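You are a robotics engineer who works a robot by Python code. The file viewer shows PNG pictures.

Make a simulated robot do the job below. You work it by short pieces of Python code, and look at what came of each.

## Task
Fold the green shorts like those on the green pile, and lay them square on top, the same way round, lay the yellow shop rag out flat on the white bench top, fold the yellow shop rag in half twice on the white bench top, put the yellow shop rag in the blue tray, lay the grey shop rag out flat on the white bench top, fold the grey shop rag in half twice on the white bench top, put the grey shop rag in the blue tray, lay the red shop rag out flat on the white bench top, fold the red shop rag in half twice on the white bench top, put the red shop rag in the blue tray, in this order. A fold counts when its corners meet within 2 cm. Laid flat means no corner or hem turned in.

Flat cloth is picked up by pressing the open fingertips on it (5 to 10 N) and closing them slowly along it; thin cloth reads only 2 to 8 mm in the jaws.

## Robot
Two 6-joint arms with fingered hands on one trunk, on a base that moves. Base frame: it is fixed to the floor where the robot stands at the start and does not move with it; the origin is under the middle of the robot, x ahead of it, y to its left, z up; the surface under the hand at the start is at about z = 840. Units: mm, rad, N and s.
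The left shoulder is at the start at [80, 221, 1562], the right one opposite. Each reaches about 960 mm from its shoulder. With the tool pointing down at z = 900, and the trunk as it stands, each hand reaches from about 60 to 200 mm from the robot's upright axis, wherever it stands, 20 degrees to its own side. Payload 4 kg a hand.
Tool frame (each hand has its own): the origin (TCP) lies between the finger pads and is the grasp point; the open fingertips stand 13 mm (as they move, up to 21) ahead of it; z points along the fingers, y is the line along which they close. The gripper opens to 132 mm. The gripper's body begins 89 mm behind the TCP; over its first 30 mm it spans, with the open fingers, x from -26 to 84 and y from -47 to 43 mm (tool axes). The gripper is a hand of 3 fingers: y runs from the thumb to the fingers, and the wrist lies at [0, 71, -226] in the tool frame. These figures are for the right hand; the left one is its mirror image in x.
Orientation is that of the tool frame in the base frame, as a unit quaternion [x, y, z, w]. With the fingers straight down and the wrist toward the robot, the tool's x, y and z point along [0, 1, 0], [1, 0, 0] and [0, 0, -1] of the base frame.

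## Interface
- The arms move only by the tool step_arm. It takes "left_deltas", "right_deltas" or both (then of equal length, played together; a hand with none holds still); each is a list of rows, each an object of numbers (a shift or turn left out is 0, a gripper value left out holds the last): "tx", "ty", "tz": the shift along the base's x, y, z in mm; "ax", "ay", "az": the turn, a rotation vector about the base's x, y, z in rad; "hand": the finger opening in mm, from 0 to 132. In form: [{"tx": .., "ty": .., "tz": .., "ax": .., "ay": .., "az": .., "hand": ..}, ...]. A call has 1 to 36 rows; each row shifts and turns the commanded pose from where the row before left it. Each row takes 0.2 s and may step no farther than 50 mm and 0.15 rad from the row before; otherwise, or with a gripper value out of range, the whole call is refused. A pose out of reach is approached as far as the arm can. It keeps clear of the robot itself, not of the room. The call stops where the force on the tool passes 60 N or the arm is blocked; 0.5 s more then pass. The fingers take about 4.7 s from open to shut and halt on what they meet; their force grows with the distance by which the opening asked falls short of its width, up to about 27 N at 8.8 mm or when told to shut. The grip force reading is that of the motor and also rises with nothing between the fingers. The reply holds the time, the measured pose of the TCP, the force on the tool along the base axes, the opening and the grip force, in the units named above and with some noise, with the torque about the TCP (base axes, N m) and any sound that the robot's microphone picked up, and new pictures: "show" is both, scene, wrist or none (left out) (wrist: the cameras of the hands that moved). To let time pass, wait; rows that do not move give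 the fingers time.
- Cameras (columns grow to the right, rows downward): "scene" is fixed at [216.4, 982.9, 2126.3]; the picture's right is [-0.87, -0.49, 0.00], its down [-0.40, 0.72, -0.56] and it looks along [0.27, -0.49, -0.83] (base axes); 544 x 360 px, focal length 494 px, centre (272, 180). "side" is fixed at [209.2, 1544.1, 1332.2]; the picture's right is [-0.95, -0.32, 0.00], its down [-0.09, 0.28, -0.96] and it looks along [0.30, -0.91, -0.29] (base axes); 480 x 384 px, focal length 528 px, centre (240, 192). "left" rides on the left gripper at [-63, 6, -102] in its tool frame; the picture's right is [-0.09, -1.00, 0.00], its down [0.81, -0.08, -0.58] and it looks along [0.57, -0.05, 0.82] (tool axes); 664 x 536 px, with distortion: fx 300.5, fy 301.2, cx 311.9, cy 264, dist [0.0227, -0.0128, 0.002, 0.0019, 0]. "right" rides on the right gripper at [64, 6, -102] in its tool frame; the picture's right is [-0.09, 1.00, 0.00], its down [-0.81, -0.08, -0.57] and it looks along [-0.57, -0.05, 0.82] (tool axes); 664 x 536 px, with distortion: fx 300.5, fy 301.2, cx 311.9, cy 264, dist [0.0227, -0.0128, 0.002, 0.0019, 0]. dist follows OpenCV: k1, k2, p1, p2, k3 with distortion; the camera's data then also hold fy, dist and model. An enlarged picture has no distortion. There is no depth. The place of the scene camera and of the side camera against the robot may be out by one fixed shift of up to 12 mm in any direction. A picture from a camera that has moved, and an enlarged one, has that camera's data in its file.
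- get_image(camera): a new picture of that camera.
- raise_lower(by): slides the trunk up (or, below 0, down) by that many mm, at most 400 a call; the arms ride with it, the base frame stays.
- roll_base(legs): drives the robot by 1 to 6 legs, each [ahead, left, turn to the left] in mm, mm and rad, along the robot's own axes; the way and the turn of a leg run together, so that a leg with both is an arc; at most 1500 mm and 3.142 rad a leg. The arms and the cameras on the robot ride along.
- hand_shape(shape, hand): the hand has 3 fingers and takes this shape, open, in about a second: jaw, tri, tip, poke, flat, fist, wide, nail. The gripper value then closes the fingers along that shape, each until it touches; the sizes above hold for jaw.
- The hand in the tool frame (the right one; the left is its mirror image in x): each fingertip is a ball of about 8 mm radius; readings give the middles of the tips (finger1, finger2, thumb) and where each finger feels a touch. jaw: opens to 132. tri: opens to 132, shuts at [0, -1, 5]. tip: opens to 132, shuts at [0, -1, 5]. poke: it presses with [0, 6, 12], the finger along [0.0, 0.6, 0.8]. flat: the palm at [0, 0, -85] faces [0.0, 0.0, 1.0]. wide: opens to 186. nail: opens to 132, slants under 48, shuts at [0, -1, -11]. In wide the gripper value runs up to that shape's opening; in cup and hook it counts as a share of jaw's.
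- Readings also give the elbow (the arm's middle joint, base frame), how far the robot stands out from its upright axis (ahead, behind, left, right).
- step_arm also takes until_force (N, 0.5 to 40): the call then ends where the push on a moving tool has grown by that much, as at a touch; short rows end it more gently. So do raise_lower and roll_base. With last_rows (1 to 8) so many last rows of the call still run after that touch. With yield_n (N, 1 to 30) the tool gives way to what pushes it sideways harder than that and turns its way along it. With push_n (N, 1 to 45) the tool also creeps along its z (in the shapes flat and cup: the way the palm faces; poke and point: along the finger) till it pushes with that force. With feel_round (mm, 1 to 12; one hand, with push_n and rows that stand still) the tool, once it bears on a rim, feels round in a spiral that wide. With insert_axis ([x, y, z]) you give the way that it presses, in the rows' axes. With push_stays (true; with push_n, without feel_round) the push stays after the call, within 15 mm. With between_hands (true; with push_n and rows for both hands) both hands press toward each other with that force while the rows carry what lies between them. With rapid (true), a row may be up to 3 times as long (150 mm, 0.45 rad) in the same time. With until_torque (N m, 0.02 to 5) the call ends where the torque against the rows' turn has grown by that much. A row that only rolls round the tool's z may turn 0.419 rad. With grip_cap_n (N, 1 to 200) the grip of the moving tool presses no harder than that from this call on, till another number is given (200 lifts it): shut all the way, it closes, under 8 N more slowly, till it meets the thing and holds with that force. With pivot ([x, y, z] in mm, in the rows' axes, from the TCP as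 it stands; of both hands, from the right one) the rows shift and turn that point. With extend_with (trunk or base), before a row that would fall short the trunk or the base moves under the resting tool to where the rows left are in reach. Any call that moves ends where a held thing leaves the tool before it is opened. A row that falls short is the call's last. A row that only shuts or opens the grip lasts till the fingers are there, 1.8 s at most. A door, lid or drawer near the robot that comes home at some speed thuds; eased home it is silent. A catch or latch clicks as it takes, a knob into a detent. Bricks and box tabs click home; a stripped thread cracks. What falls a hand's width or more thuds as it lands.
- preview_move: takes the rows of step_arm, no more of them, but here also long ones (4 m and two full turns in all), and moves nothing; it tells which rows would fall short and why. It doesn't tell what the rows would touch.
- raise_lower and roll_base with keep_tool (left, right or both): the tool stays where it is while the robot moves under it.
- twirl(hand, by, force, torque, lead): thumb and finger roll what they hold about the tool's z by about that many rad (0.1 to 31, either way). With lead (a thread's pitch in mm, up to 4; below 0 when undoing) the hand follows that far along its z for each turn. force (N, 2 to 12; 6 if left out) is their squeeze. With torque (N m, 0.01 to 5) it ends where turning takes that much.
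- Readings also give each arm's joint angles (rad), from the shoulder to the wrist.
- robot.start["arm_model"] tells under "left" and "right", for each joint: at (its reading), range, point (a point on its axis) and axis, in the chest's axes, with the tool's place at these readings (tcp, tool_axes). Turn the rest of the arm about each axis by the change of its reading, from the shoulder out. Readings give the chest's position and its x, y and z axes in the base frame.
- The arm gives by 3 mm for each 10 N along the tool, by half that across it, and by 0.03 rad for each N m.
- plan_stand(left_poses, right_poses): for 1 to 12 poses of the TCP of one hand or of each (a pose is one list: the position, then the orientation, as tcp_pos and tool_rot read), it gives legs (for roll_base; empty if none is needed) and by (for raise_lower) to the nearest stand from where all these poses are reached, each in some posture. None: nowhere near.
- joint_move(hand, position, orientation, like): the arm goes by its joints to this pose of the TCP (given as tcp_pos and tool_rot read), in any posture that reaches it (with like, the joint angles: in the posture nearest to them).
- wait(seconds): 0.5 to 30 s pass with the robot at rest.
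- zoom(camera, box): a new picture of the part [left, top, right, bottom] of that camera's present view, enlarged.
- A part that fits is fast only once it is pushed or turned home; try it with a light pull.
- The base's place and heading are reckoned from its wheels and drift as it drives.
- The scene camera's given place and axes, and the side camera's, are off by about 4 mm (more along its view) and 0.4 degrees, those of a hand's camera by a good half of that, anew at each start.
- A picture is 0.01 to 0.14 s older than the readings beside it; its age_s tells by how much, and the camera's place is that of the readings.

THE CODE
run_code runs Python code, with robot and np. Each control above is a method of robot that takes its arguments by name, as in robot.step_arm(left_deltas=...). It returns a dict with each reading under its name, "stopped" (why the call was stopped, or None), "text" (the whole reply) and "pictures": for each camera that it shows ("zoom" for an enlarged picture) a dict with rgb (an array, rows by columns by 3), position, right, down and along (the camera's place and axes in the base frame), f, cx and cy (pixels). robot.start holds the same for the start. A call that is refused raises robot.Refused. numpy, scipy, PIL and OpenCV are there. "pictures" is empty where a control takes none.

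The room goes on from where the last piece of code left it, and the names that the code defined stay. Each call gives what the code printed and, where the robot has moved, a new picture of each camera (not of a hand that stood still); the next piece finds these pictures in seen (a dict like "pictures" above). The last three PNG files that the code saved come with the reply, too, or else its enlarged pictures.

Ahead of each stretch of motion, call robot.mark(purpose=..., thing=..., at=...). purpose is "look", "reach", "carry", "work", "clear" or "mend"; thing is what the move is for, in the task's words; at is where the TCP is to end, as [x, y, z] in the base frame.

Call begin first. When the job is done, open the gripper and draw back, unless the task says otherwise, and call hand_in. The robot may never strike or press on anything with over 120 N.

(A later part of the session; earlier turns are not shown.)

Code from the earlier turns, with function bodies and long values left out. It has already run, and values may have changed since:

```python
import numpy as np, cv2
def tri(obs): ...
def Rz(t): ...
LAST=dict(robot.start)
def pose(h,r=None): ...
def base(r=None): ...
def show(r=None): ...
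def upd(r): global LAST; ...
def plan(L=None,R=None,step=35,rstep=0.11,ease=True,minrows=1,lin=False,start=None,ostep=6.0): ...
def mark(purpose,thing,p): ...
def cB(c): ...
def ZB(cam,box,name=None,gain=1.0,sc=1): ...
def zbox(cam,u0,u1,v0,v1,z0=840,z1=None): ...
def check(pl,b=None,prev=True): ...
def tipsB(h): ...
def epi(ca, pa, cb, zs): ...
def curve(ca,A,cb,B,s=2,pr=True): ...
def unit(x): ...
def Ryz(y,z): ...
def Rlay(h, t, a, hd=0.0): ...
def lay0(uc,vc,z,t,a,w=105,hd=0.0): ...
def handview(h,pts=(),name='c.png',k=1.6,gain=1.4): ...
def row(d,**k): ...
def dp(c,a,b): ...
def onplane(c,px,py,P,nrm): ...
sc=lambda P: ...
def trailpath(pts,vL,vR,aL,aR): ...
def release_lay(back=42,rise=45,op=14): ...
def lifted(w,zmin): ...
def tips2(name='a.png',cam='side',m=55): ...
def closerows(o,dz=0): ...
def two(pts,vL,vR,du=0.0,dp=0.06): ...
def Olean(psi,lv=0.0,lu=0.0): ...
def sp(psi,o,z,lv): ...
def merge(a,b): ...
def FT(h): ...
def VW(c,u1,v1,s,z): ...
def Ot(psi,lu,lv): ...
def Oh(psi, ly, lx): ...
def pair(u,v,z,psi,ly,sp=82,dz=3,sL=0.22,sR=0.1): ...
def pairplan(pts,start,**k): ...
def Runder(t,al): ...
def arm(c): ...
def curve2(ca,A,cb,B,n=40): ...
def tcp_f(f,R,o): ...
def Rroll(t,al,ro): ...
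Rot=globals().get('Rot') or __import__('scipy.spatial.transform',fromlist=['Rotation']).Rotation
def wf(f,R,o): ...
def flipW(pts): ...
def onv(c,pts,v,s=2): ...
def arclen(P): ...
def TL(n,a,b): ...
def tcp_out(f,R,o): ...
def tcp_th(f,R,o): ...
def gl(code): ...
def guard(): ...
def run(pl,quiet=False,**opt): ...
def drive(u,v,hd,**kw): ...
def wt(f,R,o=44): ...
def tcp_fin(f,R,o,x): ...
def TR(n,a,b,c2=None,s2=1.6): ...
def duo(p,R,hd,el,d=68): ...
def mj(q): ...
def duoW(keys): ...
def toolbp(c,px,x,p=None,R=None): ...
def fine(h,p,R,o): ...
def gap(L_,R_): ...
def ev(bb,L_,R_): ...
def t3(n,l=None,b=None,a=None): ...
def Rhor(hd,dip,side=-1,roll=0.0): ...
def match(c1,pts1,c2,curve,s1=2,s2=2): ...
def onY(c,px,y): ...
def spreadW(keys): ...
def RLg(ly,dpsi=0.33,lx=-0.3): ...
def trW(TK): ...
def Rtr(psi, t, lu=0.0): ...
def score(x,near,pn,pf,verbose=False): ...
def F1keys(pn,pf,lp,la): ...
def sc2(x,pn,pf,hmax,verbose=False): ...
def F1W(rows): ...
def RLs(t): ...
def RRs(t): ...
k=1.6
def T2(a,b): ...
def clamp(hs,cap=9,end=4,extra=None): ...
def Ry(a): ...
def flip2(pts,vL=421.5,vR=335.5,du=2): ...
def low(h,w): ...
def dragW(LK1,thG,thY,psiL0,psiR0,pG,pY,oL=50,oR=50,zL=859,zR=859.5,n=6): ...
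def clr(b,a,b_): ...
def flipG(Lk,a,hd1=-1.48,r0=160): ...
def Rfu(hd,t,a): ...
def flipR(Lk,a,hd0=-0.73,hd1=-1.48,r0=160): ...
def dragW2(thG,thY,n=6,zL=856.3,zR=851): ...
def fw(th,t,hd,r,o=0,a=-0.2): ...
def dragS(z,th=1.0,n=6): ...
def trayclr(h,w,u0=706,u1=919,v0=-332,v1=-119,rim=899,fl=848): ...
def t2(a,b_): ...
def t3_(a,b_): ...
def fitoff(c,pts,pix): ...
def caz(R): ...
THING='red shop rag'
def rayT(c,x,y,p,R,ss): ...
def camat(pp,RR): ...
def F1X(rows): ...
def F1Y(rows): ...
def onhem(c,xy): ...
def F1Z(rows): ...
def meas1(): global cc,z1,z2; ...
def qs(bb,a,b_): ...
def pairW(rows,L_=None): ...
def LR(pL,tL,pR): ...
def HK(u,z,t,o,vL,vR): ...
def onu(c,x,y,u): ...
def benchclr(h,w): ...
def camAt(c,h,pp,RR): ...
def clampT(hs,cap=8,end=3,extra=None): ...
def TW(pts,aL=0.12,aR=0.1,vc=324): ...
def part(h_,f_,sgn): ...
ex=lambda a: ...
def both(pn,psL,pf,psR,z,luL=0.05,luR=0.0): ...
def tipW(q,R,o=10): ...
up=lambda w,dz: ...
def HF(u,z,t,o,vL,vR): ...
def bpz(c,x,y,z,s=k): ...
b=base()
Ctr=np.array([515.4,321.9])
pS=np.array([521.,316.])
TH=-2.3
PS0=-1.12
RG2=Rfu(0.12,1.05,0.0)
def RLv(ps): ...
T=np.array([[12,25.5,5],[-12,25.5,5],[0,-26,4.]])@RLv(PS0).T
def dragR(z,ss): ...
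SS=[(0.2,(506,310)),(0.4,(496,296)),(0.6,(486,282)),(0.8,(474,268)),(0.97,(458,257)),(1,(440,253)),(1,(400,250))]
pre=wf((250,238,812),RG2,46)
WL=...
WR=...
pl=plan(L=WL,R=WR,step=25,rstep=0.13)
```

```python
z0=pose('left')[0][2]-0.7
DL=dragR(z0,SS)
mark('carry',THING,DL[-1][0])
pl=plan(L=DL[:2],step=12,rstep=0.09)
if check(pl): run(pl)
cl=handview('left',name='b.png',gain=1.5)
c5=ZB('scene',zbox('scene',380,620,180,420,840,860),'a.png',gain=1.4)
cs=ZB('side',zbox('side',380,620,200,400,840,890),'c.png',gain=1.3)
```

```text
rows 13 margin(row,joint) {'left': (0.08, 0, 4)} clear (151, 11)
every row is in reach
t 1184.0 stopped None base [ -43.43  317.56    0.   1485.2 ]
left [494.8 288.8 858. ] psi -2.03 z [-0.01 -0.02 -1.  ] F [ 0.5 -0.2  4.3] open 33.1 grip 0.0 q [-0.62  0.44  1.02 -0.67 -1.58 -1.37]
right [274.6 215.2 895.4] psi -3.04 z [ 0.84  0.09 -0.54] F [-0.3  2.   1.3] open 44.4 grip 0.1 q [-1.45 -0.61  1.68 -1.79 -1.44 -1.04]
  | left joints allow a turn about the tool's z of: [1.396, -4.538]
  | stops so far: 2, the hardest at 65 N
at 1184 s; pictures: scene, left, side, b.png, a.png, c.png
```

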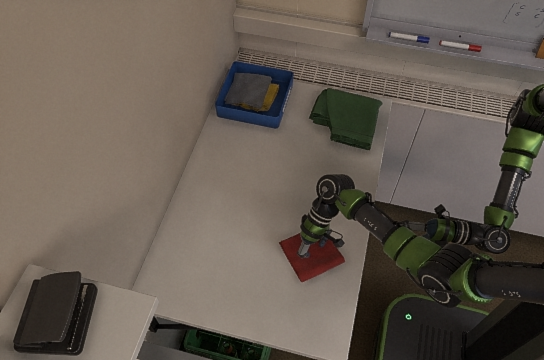

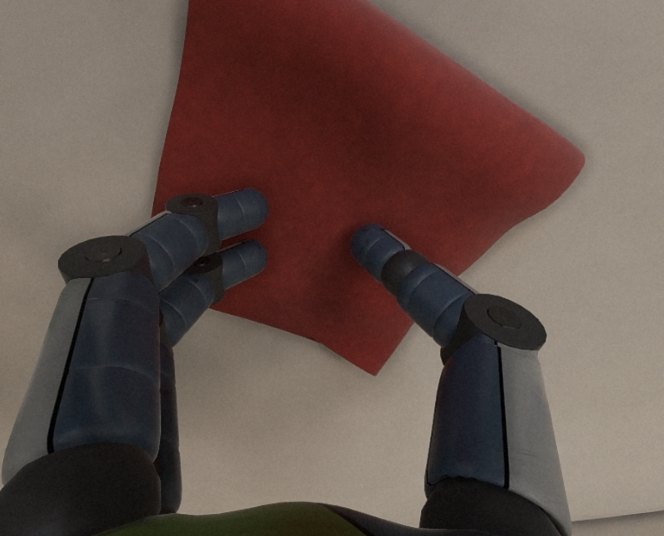

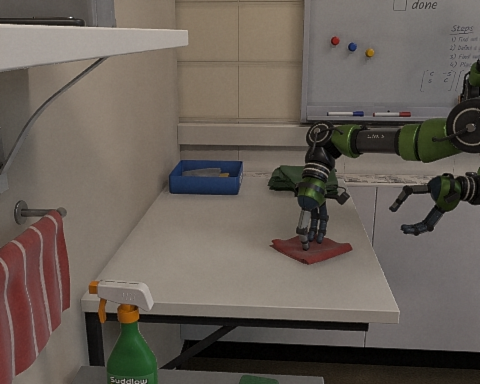

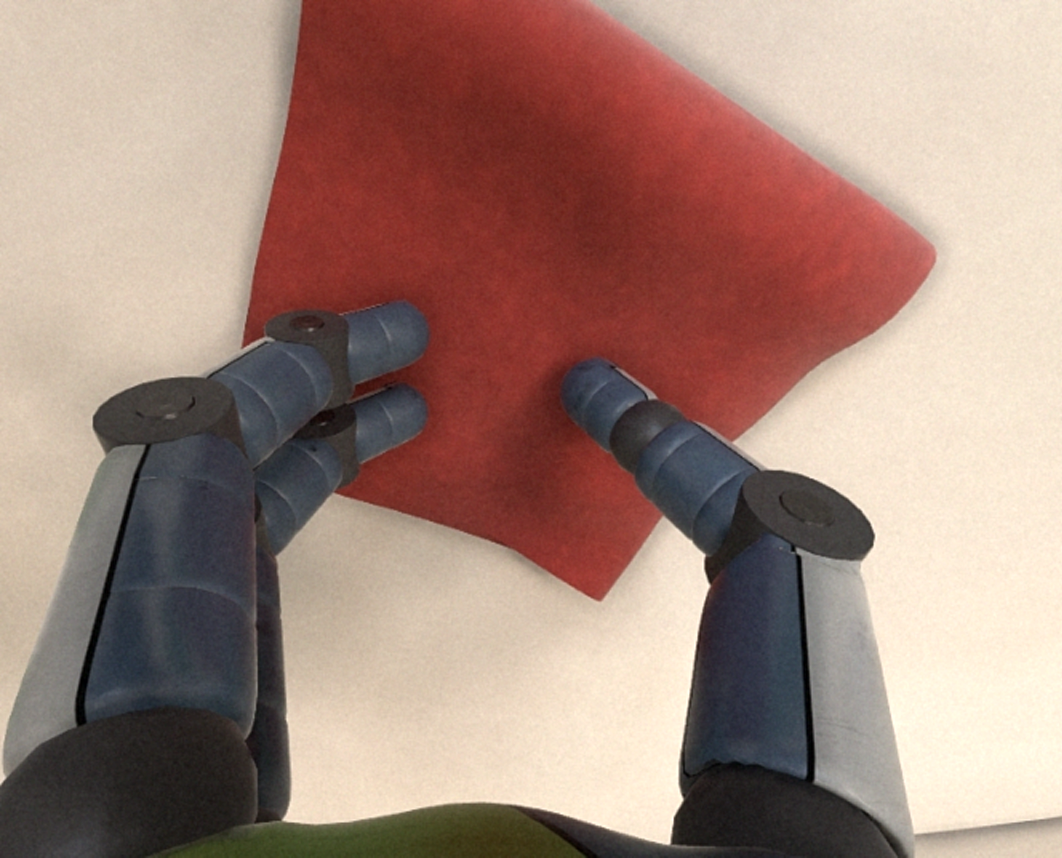

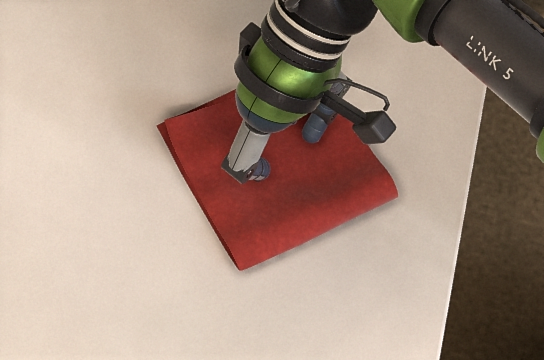

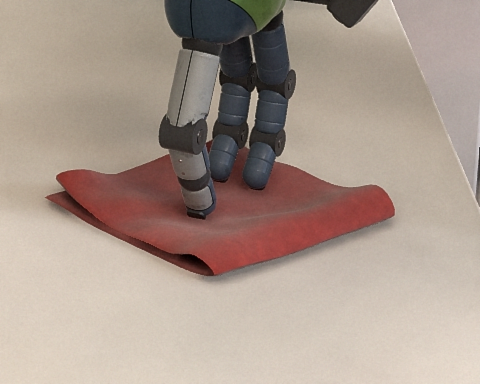

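```python
DL=dragR(pose('left')[0][2],[(0.6,(486,282)),(0.8,(475,268)),(0.95,(464,258)),(1,(454,254))])
pR,RR_=pose('right');pe=np.array([262,232,868.])
WR=[(pR+(pe-pR)*s,RG2,46) for s in (0.25,0.5,0.75,1)]
pl=plan(L=DL,R=WR,step=12,rstep=0.09)
if check(pl): run(pl)
c1=handview('right',name='a.png',gain=1.6)
c5=ZB('scene',zbox('scene',320,580,130,380,840,860),'b.png',gain=1.4)
cs=ZB('side',zbox('side',330,570,150,360,840,890),'c.png',gain=1.3)
```

```text
rows 18 margin(row,joint) {'left': (0.32, 18, 5), 'right': (0.31, 18, 0)} clear (138, 18)
every row is in reach
t 1188.1 stopped None base [ -43.67  317.83    0.   1485.1 ]
left [445.6 254.1 857.7] psi 2.87 z [-0.01  0.01 -1.  ] F [ 1.5 -1.8  4.2] open 35.2 grip 0.1 q [-0.66  0.15  1.43 -0.3  -0.96 -2.66]
right [261.5 232.1 868.3] psi -3.02 z [ 0.86  0.1  -0.5 ] F [0.5 1.6 2.3] open 44.4 grip 0.0 q [-1.6  -0.52  1.5  -1.77 -1.6  -0.97]
  | left joints allow a turn about the tool's z of: [0.175, -2.443]
  | right joints allow a turn about the tool's z of: [4.363, -1.396]
  | stops so far: 2, the hardest at 65 N
at 1188 s; pictures: scene, right, left, side, a.png, b.png, c.png
```

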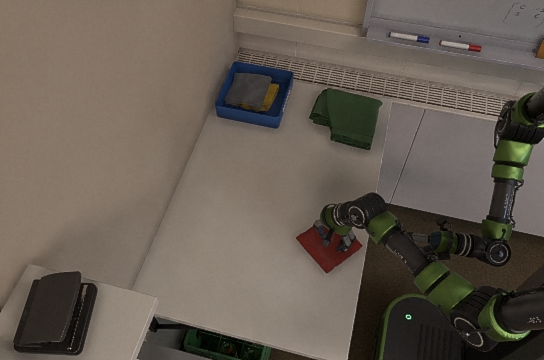

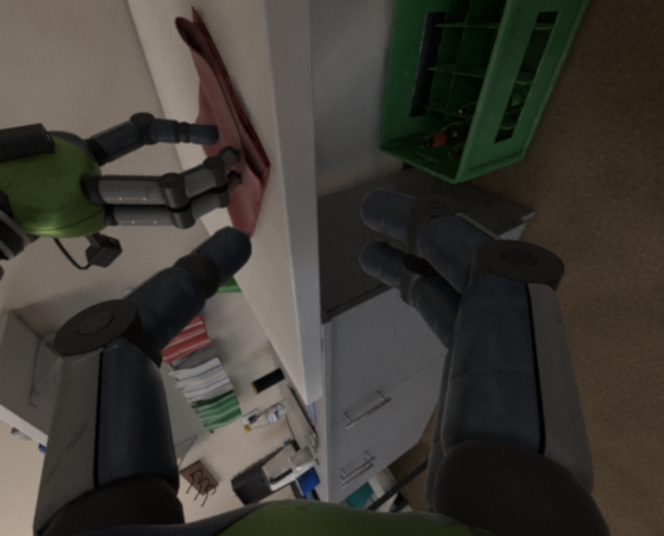

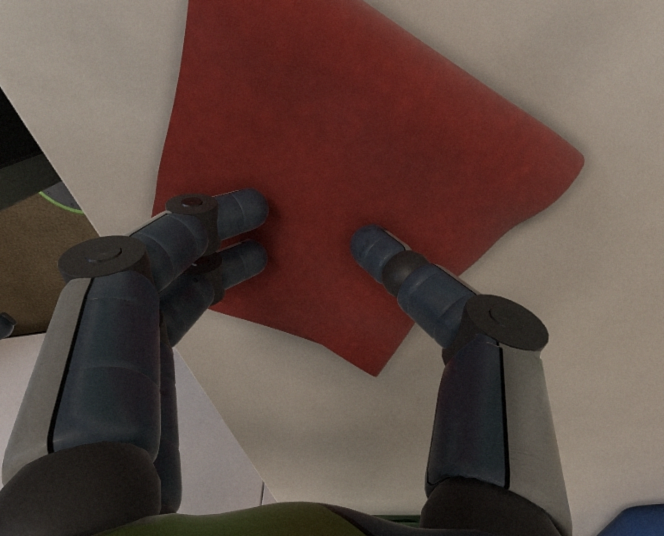

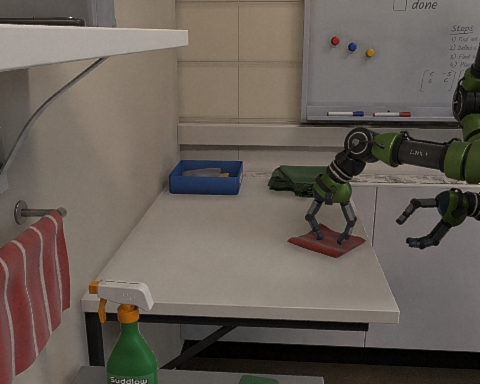

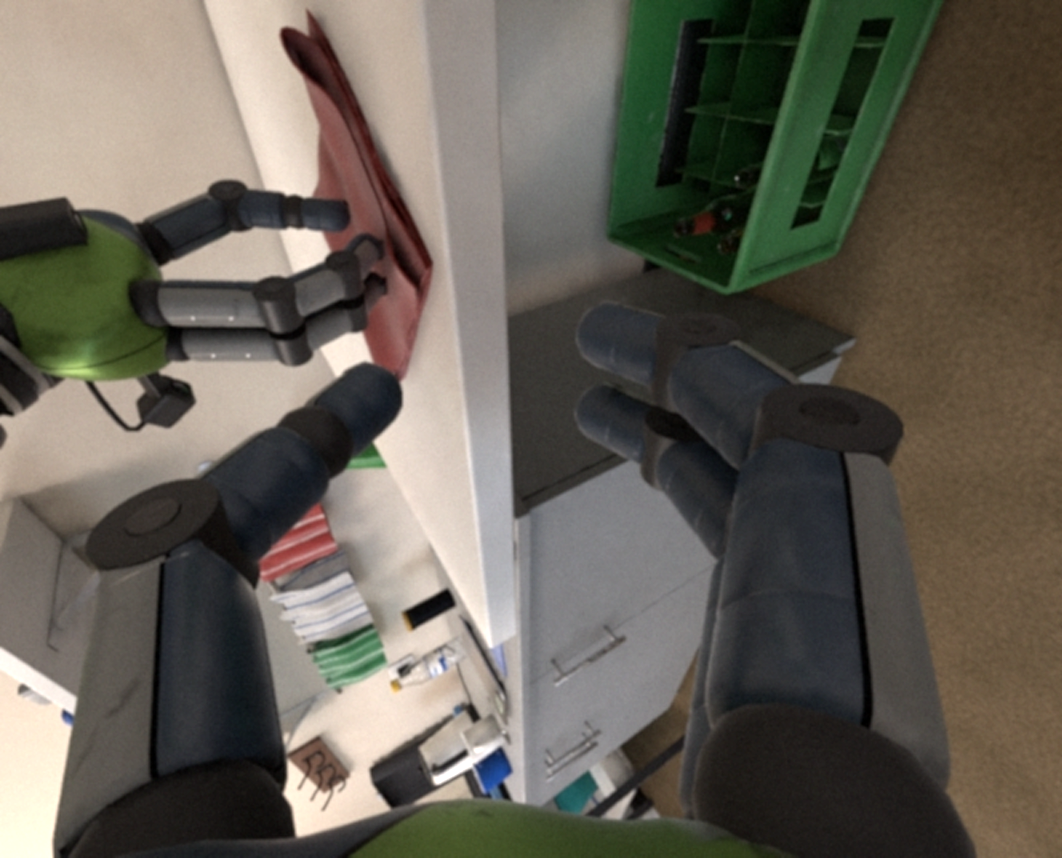

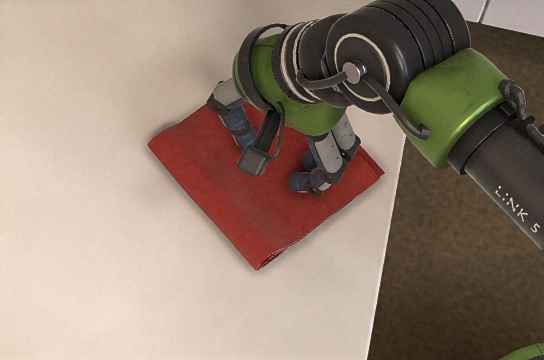

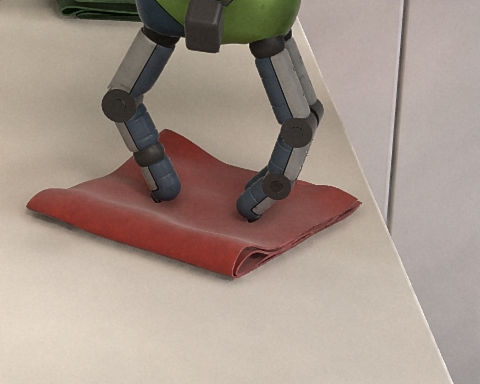

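```python
z1=ZB('right',[225,120,305,200],'a.png',2.2)
z2=ZB('side',zbox('side',350,400,225,270,838,860),'b.png',gain=1.6,sc=2)
z3=ZB('scene',zbox('scene',345,405,220,280,840,852),'c.png',gain=1.5,sc=2)
print(tri([(c1,431/k,266/k),(arm(cs),361,203)]),tri([(c1,431/k,266/k),(arm(c5),384,173)]))
```

```text
(array([361.1, 238.4, 845.2]), [1.1, 1.1]) (array([361.7, 238.9, 844.1]), [0.5, 0.5])
at 1188 s; pictures: a.png, b.png, c.png
```

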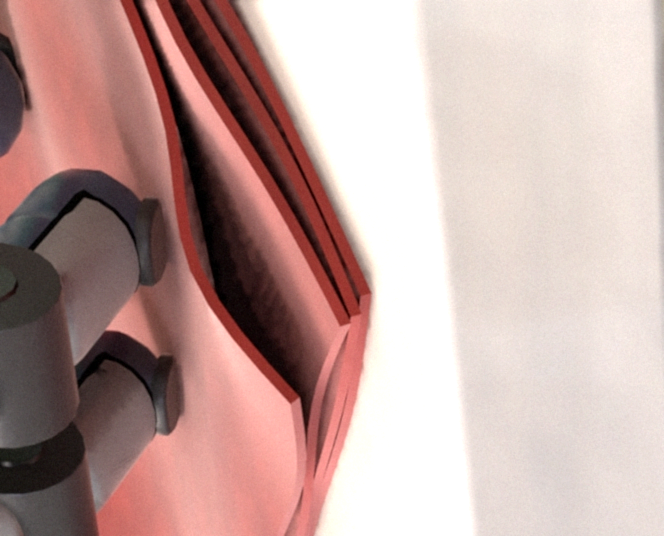

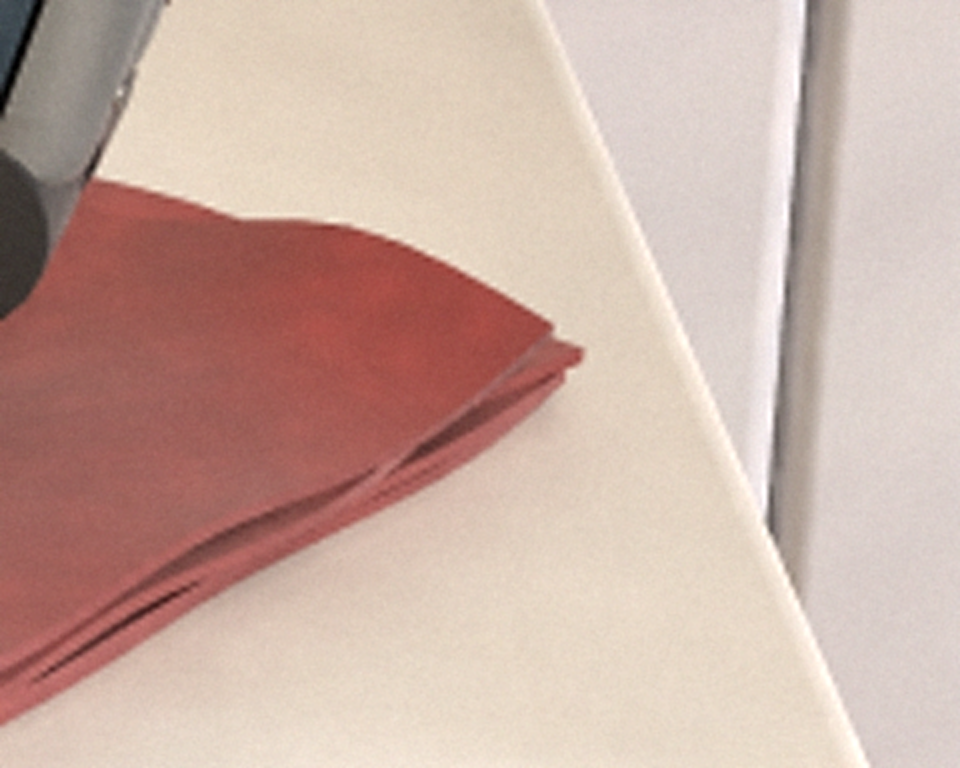

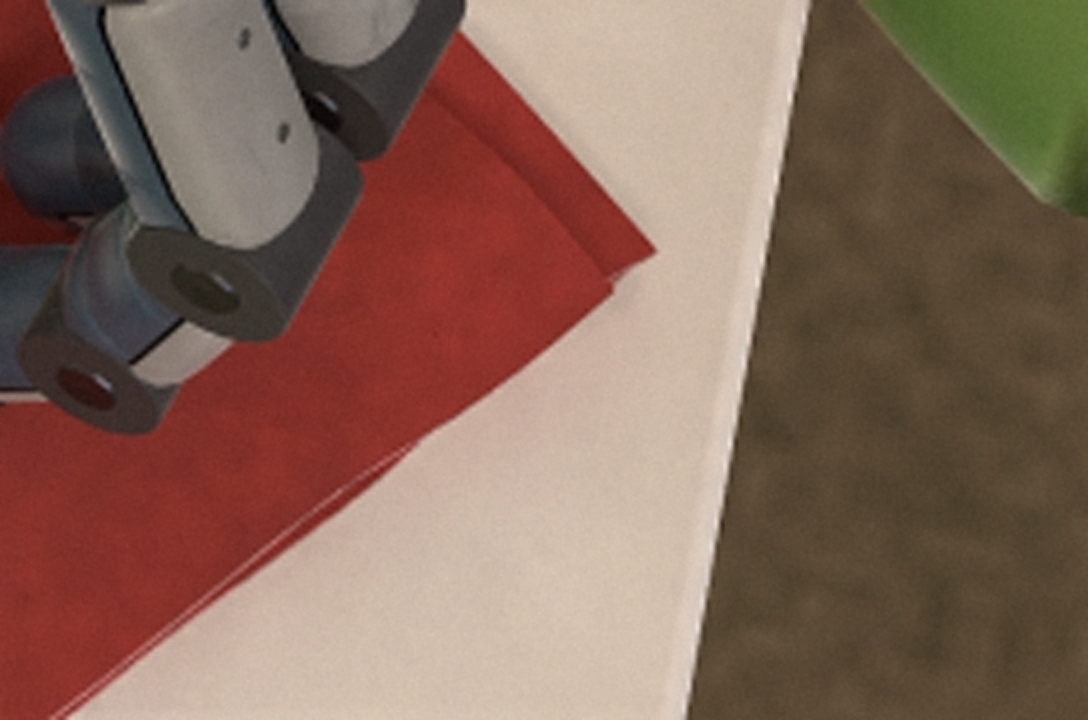

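```python
RG2=Rfu(0.15,1.05,0.0)
pL,RL_=pose('left');dd=-np.array([np.cos(0.1),np.sin(0.1),0])
DL=[(pL+dd*30,RL_,34),(pL+dd*59,RL_,34)]
pR,RR_=pose('right');pre=wf((248,224,812),RG2,48)
WR=[((pR+pre[0])/2,RG2,47),pre]
pl=plan(L=DL,R=WR,step=11,rstep=0.09)
if check(pl):
    run(pl)
    pL,RL_=pose('left')
    mark('clear',THING,(440,375,950))
    pl=plan(L=[(pL+[0,0,25],RL_,34),((415,300,925),Olean(-3.1,-0.1,0.05),32),((440,375,950),Olean(-2.8,-0.15,0.1),30)],step=28)
    if check(pl): run(pl,quiet=True)
c1=handview('right',name='a.png',gain=1.8)
c5=ZB('scene',zbox('scene',270,510,120,350,830,860),'b.png',gain=1.5)
cs=ZB('side',zbox('side',240,500,150,330,800,900),'c.png',gain=1.4)
```

```text
rows 8 margin(row,joint) {'left': (0.33, 0, 5), 'right': (0.3, 8, 0)} clear (83, 8)
every row is in reach
t 1190.2 stopped None base [ -43.87  317.88    0.   1485.2 ]
left [386.5 248.1 857.9] psi 2.87 z [-0.01  0.01 -1.  ] F [ 1.8 -1.3  4.5] open 33.8 grip 0.2 q [-0.76  0.04  1.56 -0.36 -1.01 -2.55]
right [259.7 225.9 842.9] psi -2.99 z [ 0.86  0.13 -0.5 ] F [0.6 1.7 1.8] open 47.1 grip 0.0 q [-1.62 -0.5   1.4  -1.77 -1.6  -0.89]
  | left joints allow a turn about the tool's z of: [0.175, -1.92]
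  | right joints allow a turn about the tool's z of: [4.363, -1.047]
  | stops so far: 2, the hardest at 65 N
rows 9 margin(row,joint) {'left': (0.43, 2, 5)} clear (83, 0)
every row is in reach
at 1193 s; pictures: scene, right, left, side, a.png, b.png, c.png
```

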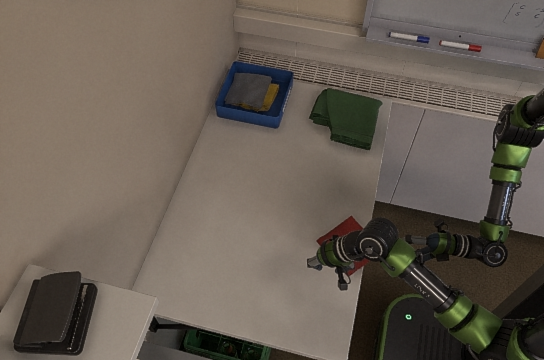

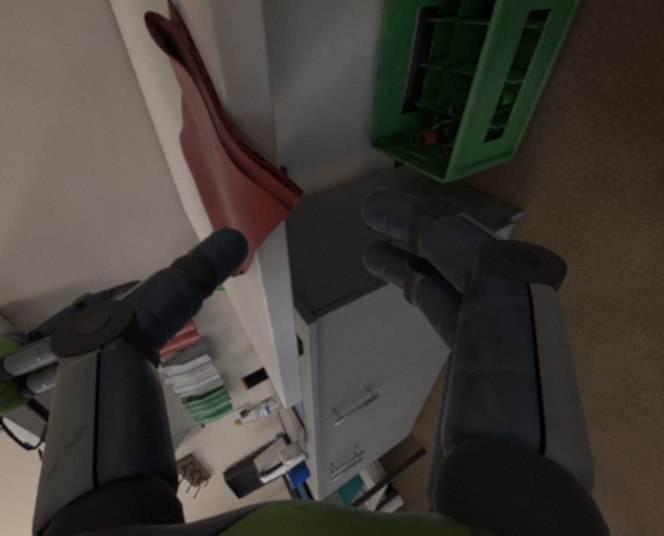

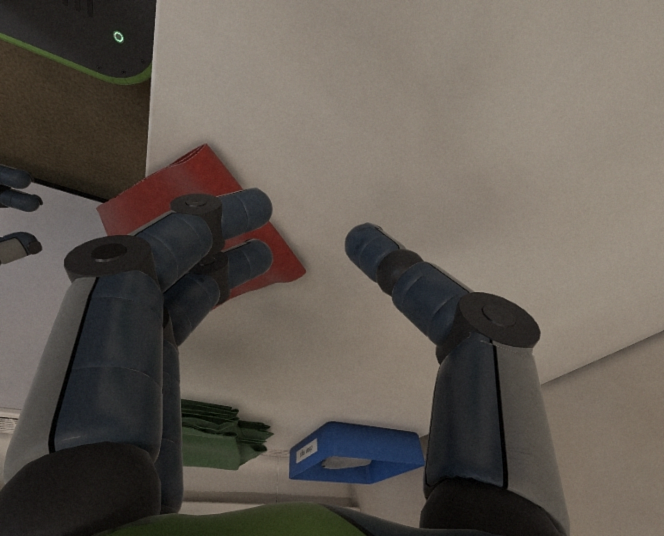

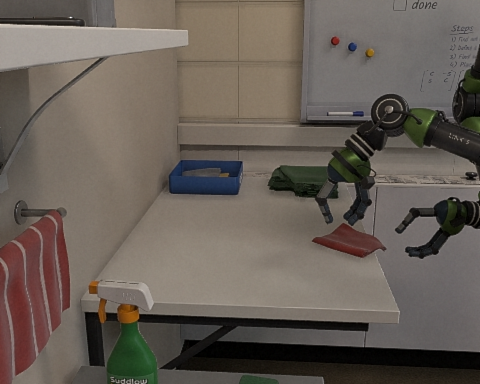

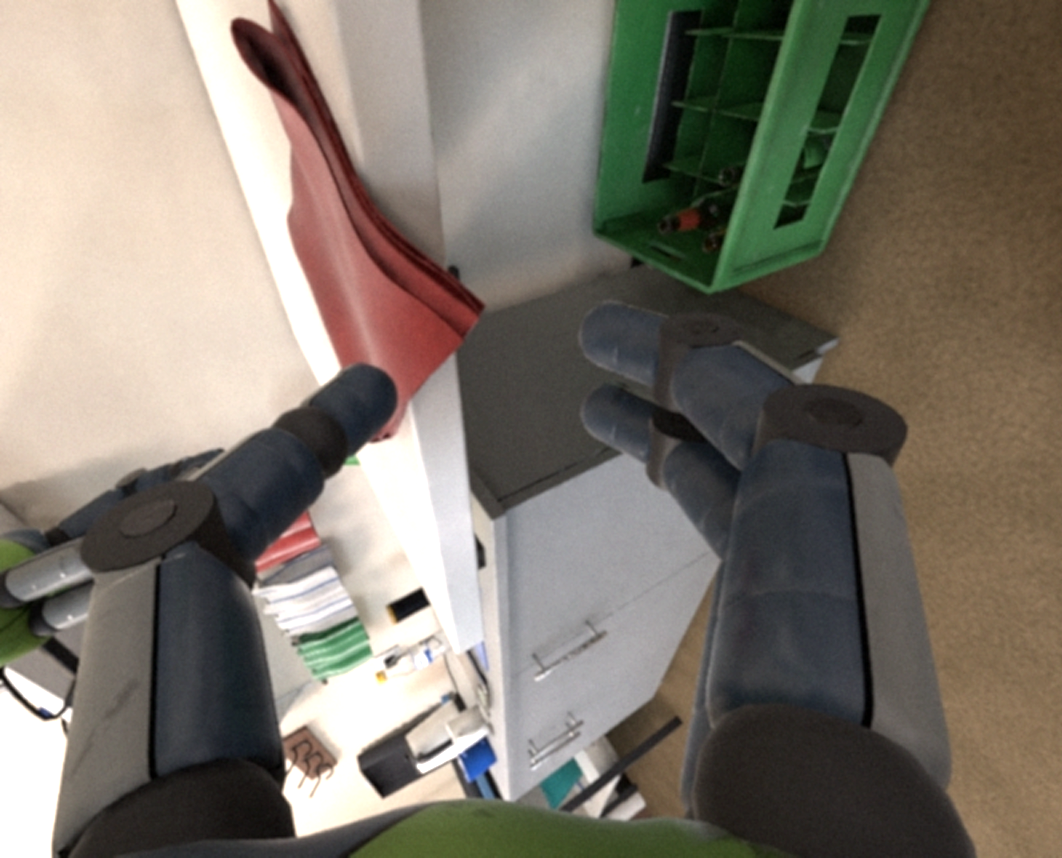

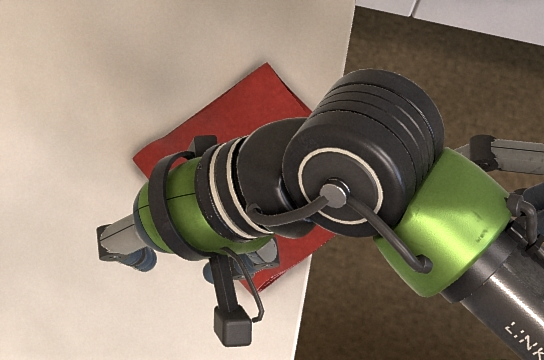

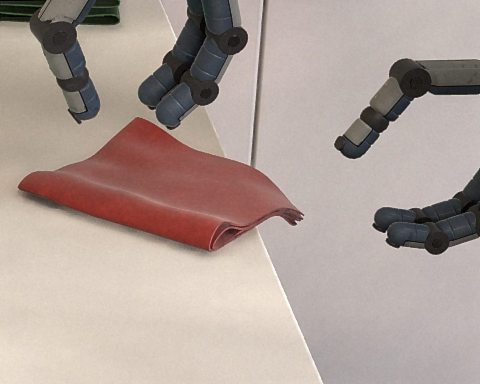

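```python
csa=arm(cs)
print('top tip',tri([(c1,462/k,338/k),(csa,304,215)]),'low tip',tri([(c1,485/k,308/k),(csa,295,224)]))
cl=cB(seen['left']);print(tri([(c1,462/k,338/k),(cl,97,209)]))
for f,o in(((312,233,804),56),((328,235,812),52),((332,236,826),40),((332,236,834),30)):
    w=wf(f,RG2,o);print(w[0].round(0),benchclr('right',w),(w[0]+RG2@np.array([0,-o/2-9,4])).round(0))
```

```text
top tip (array([311.1, 241.7, 828.4]), [0.1, 0.1]) low tip (array([314. , 234. , 818.1]), [0.7, 0.7])
(array([309.7, 243.2, 827.6]), [2.3, 2.3])
[326. 235. 838.] (17.3, 36) [347. 238. 868.]
[341. 237. 844.] (10.0, 0) [361. 240. 873.]
[342. 237. 853.] (6.0, 0) [359. 240. 876.]
[339. 237. 857.] (6.0, 0) [355. 239. 876.]
at 1193 s; pictures: none, as the robot has not moved
```

```python
WR=[wf((278,231,804),RG2,54),wf((312,237,804),RG2,56),wf((329,240,814),RG2,50),wf((332,240.5,826),RG2,38),wf((332,240.5,833),RG2,28)]
mark('reach',THING,WR[-1][0])
pl=plan(R=WR,step=12,rstep=0.1,ostep=5)
if check(pl): run(pl)
c1=handview('right',name='a.png',gain=2.0)
cs=ZB('side',zbox('side',275,400,190,280,810,890),'b.png',gain=1.5)
cl=ZB('left',[20,130,180,290],'c.png',gain=1.8)
```

```text
rows 14 margin(row,joint) {'right': (0.3, 0, 0)} clear (144, 12)
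every row is in reach
t 1197.5 stopped None base [ -43.91  318.51    0.   1485.2 ]
left [440.4 374.6 948.6] psi -2.8 z [ 0.1  -0.15 -0.98] F [ 0.9 -1.3  2.5] open 28.3 grip 0.1 q [-0.45 -0.07  1.92 -0.42 -1.22 -2.28]
right [339.7 240.7 855.3] psi -2.99 z [ 0.86  0.13 -0.5 ] F [0.3 1.9 1.4] open 29.2 grip 0.0 q [-0.95 -0.45  1.42 -2.22 -1.08 -0.73]
  | right joints allow a turn about the tool's z of: [5.411, -0.524]
  | stops so far: 2, the hardest at 65 N
at 1197 s; pictures: scene, right, side, a.png, b.png, c.png
```

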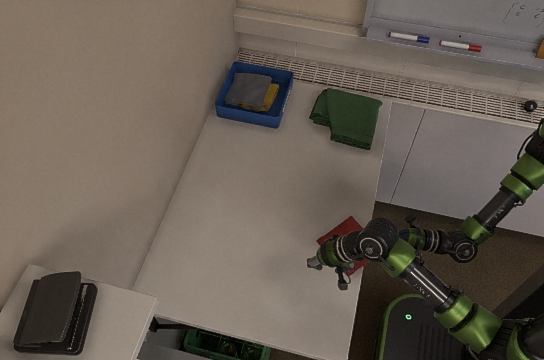

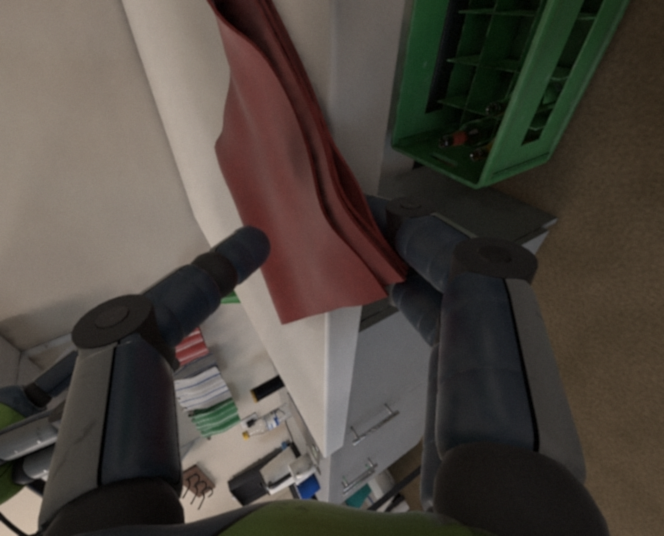

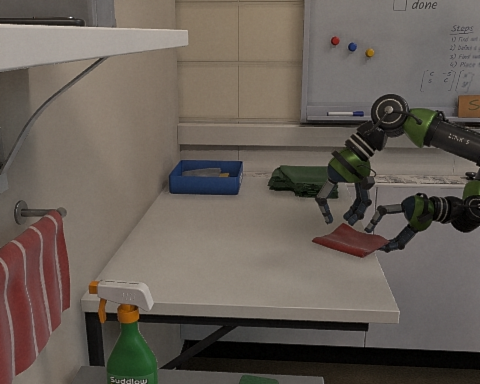

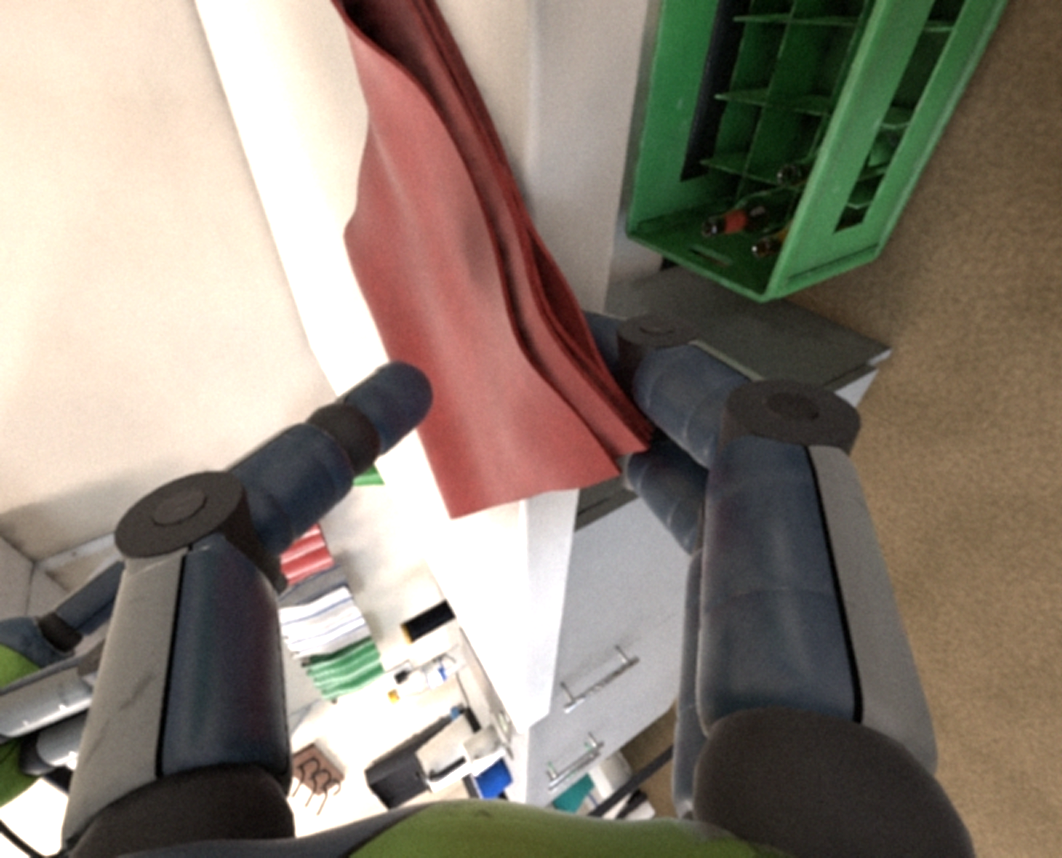

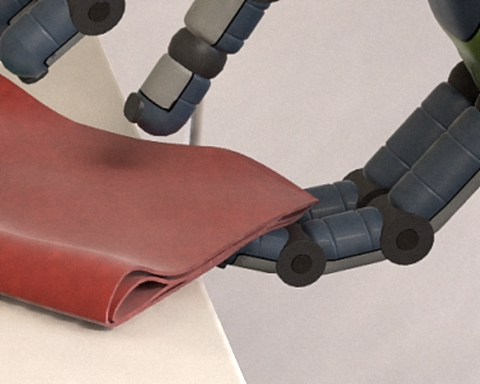

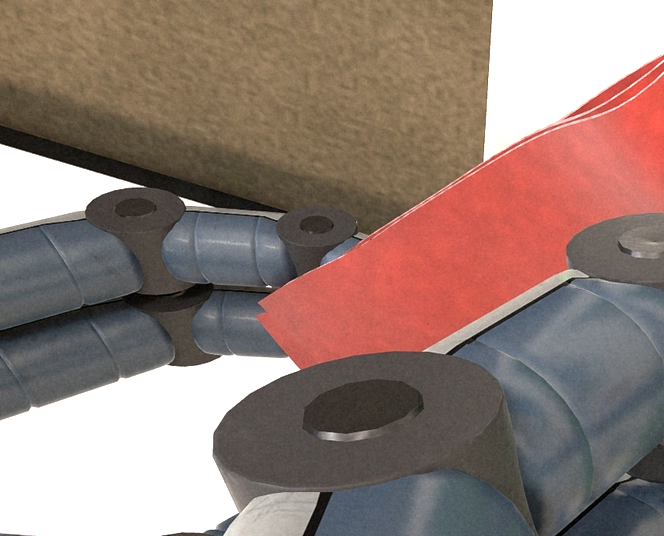

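```python
r=clamp(['right'],10,5,{'right':[-1,0,3]});show()
print(LAST['right_fingertips'])
c1=handview('right',name='a.png',gain=2.0)
cs=ZB('side',zbox('side',275,400,190,280,810,890),'b.png',gain=1.5)
c2=ZB('right',[250,170,430,350],'c.png',gain=2.2)
```

```text
t 1199.3 stopped None base [ -43.91  318.51    0.   1485.2 ]
left [440.3 374.6 948.6] psi -2.8 z [ 0.1  -0.15 -0.98] F [ 1.2 -1.2  2.5] open 28.3 grip 0.0 q [-0.45 -0.07  1.92 -0.42 -1.22 -2.28]
right [333.2 240.  848.1] psi -2.99 z [ 0.86  0.13 -0.5 ] F [0.6 2.  2.4] open 7.4 grip 10.1 q [-0.99 -0.45  1.39 -2.2  -1.12 -0.73]
  | right joints allow a turn about the tool's z of: [5.236, -0.524]
  | stops so far: 2, the hardest at 65 N
[[12.3, 9.9, 4.2], [-12.2, 8.5, 4.1], [-1.0, -10.7, 3.2]]
at 1200 s; pictures: scene, right, side, a.png, b.png, c.png
```

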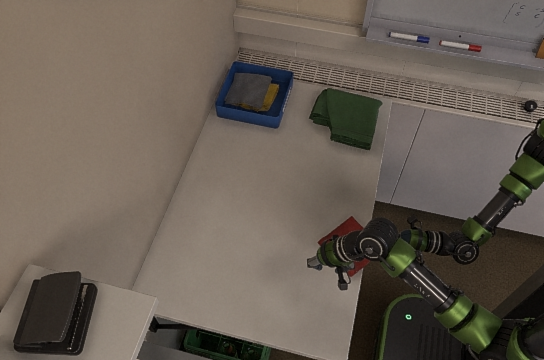

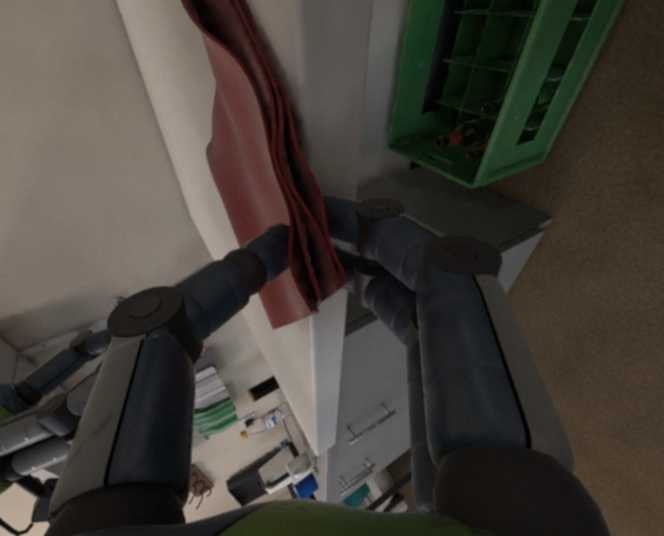

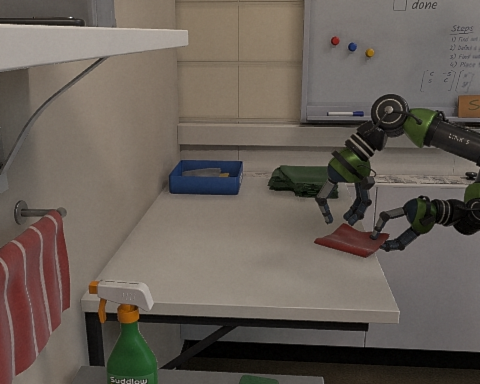

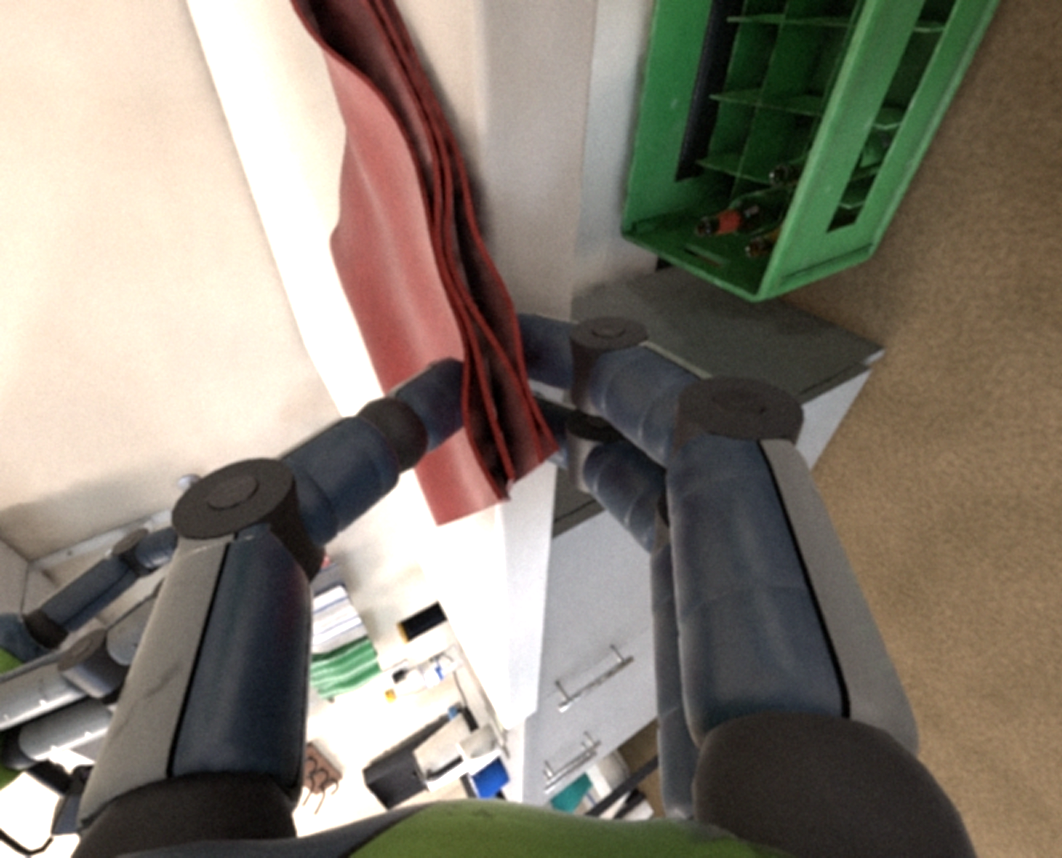

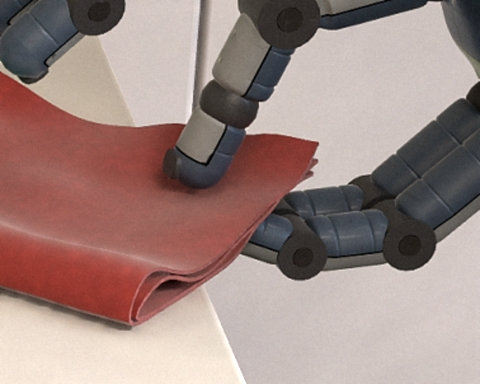

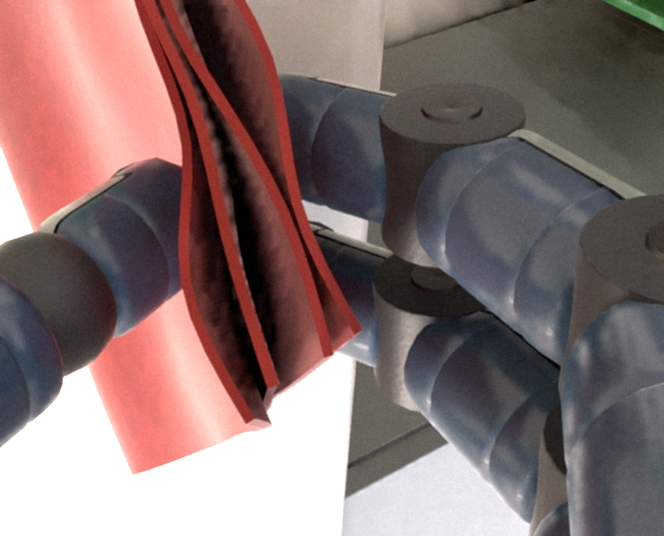

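```python
WR=[((332,240,866),RG2,0),((352,241,915),Rfu(0.14,0.9,0),0),((402,240,985),Rfu(0.04,0.65,0),0),((450,226,1040),Rfu(-0.15,0.45,0),0)]
WL=[((440,420,962),Olean(-2.75,-0.15,0.12),30),((438,470,975),Olean(-2.7,-0.15,0.15),30),((435,500,985),Olean(-2.7,-0.15,0.18),30),((430,520,990),Olean(-2.7,-0.15,0.2),30)]
mark('carry',THING,(794,-207,905))
pl=plan(L=WL,R=WR,step=22,rstep=0.1)
if check(pl): run(pl)
print(LAST['right_fingertips'])
c1=handview('right',name='a.png',gain=1.8)
cs=ZB('side',zbox('side',340,580,170,300,840,1080),'b.png',gain=1.5)
cl=ZB('left',[0,220,330,500],'c.png',gain=1.8)
```

```text
rows 14 margin(row,joint) {'left': (0.41, 14, 2), 'right': (0.41, 14, 2)} clear (152, 0)
every row is in reach
t 1203.3 stopped None base [ -43.52  319.24    0.   1485.2 ]
left [430.3 520.8 990.1] psi -2.69 z [ 0.2  -0.15 -0.97] F [ 1.1 -2.   2.3] open 28.3 grip 0.0 q [-0.06 -0.22  2.17 -0.23 -1.14 -2.55]
right [ 449.4  226.6 1039.9] psi 3.0 z [ 0.43 -0.07 -0.9 ] F [-0.2  1.2  0.2] open 6.9 grip 10.2 q [-0.54 -0.19  2.17 -0.73 -1.07 -2.42]
  | left joints allow a turn about the tool's z of: [0.349, -1.222]
  | right joints allow a turn about the tool's z of: [1.396, -0.349]
  | stops so far: 2, the hardest at 65 N
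[[12.3, 9.9, 4.2], [-12.3, 10.2, 5.7], [0.4, -8.6, 2.9]]
at 1204 s; pictures: scene, right, left, side, a.png, b.png, c.png
```

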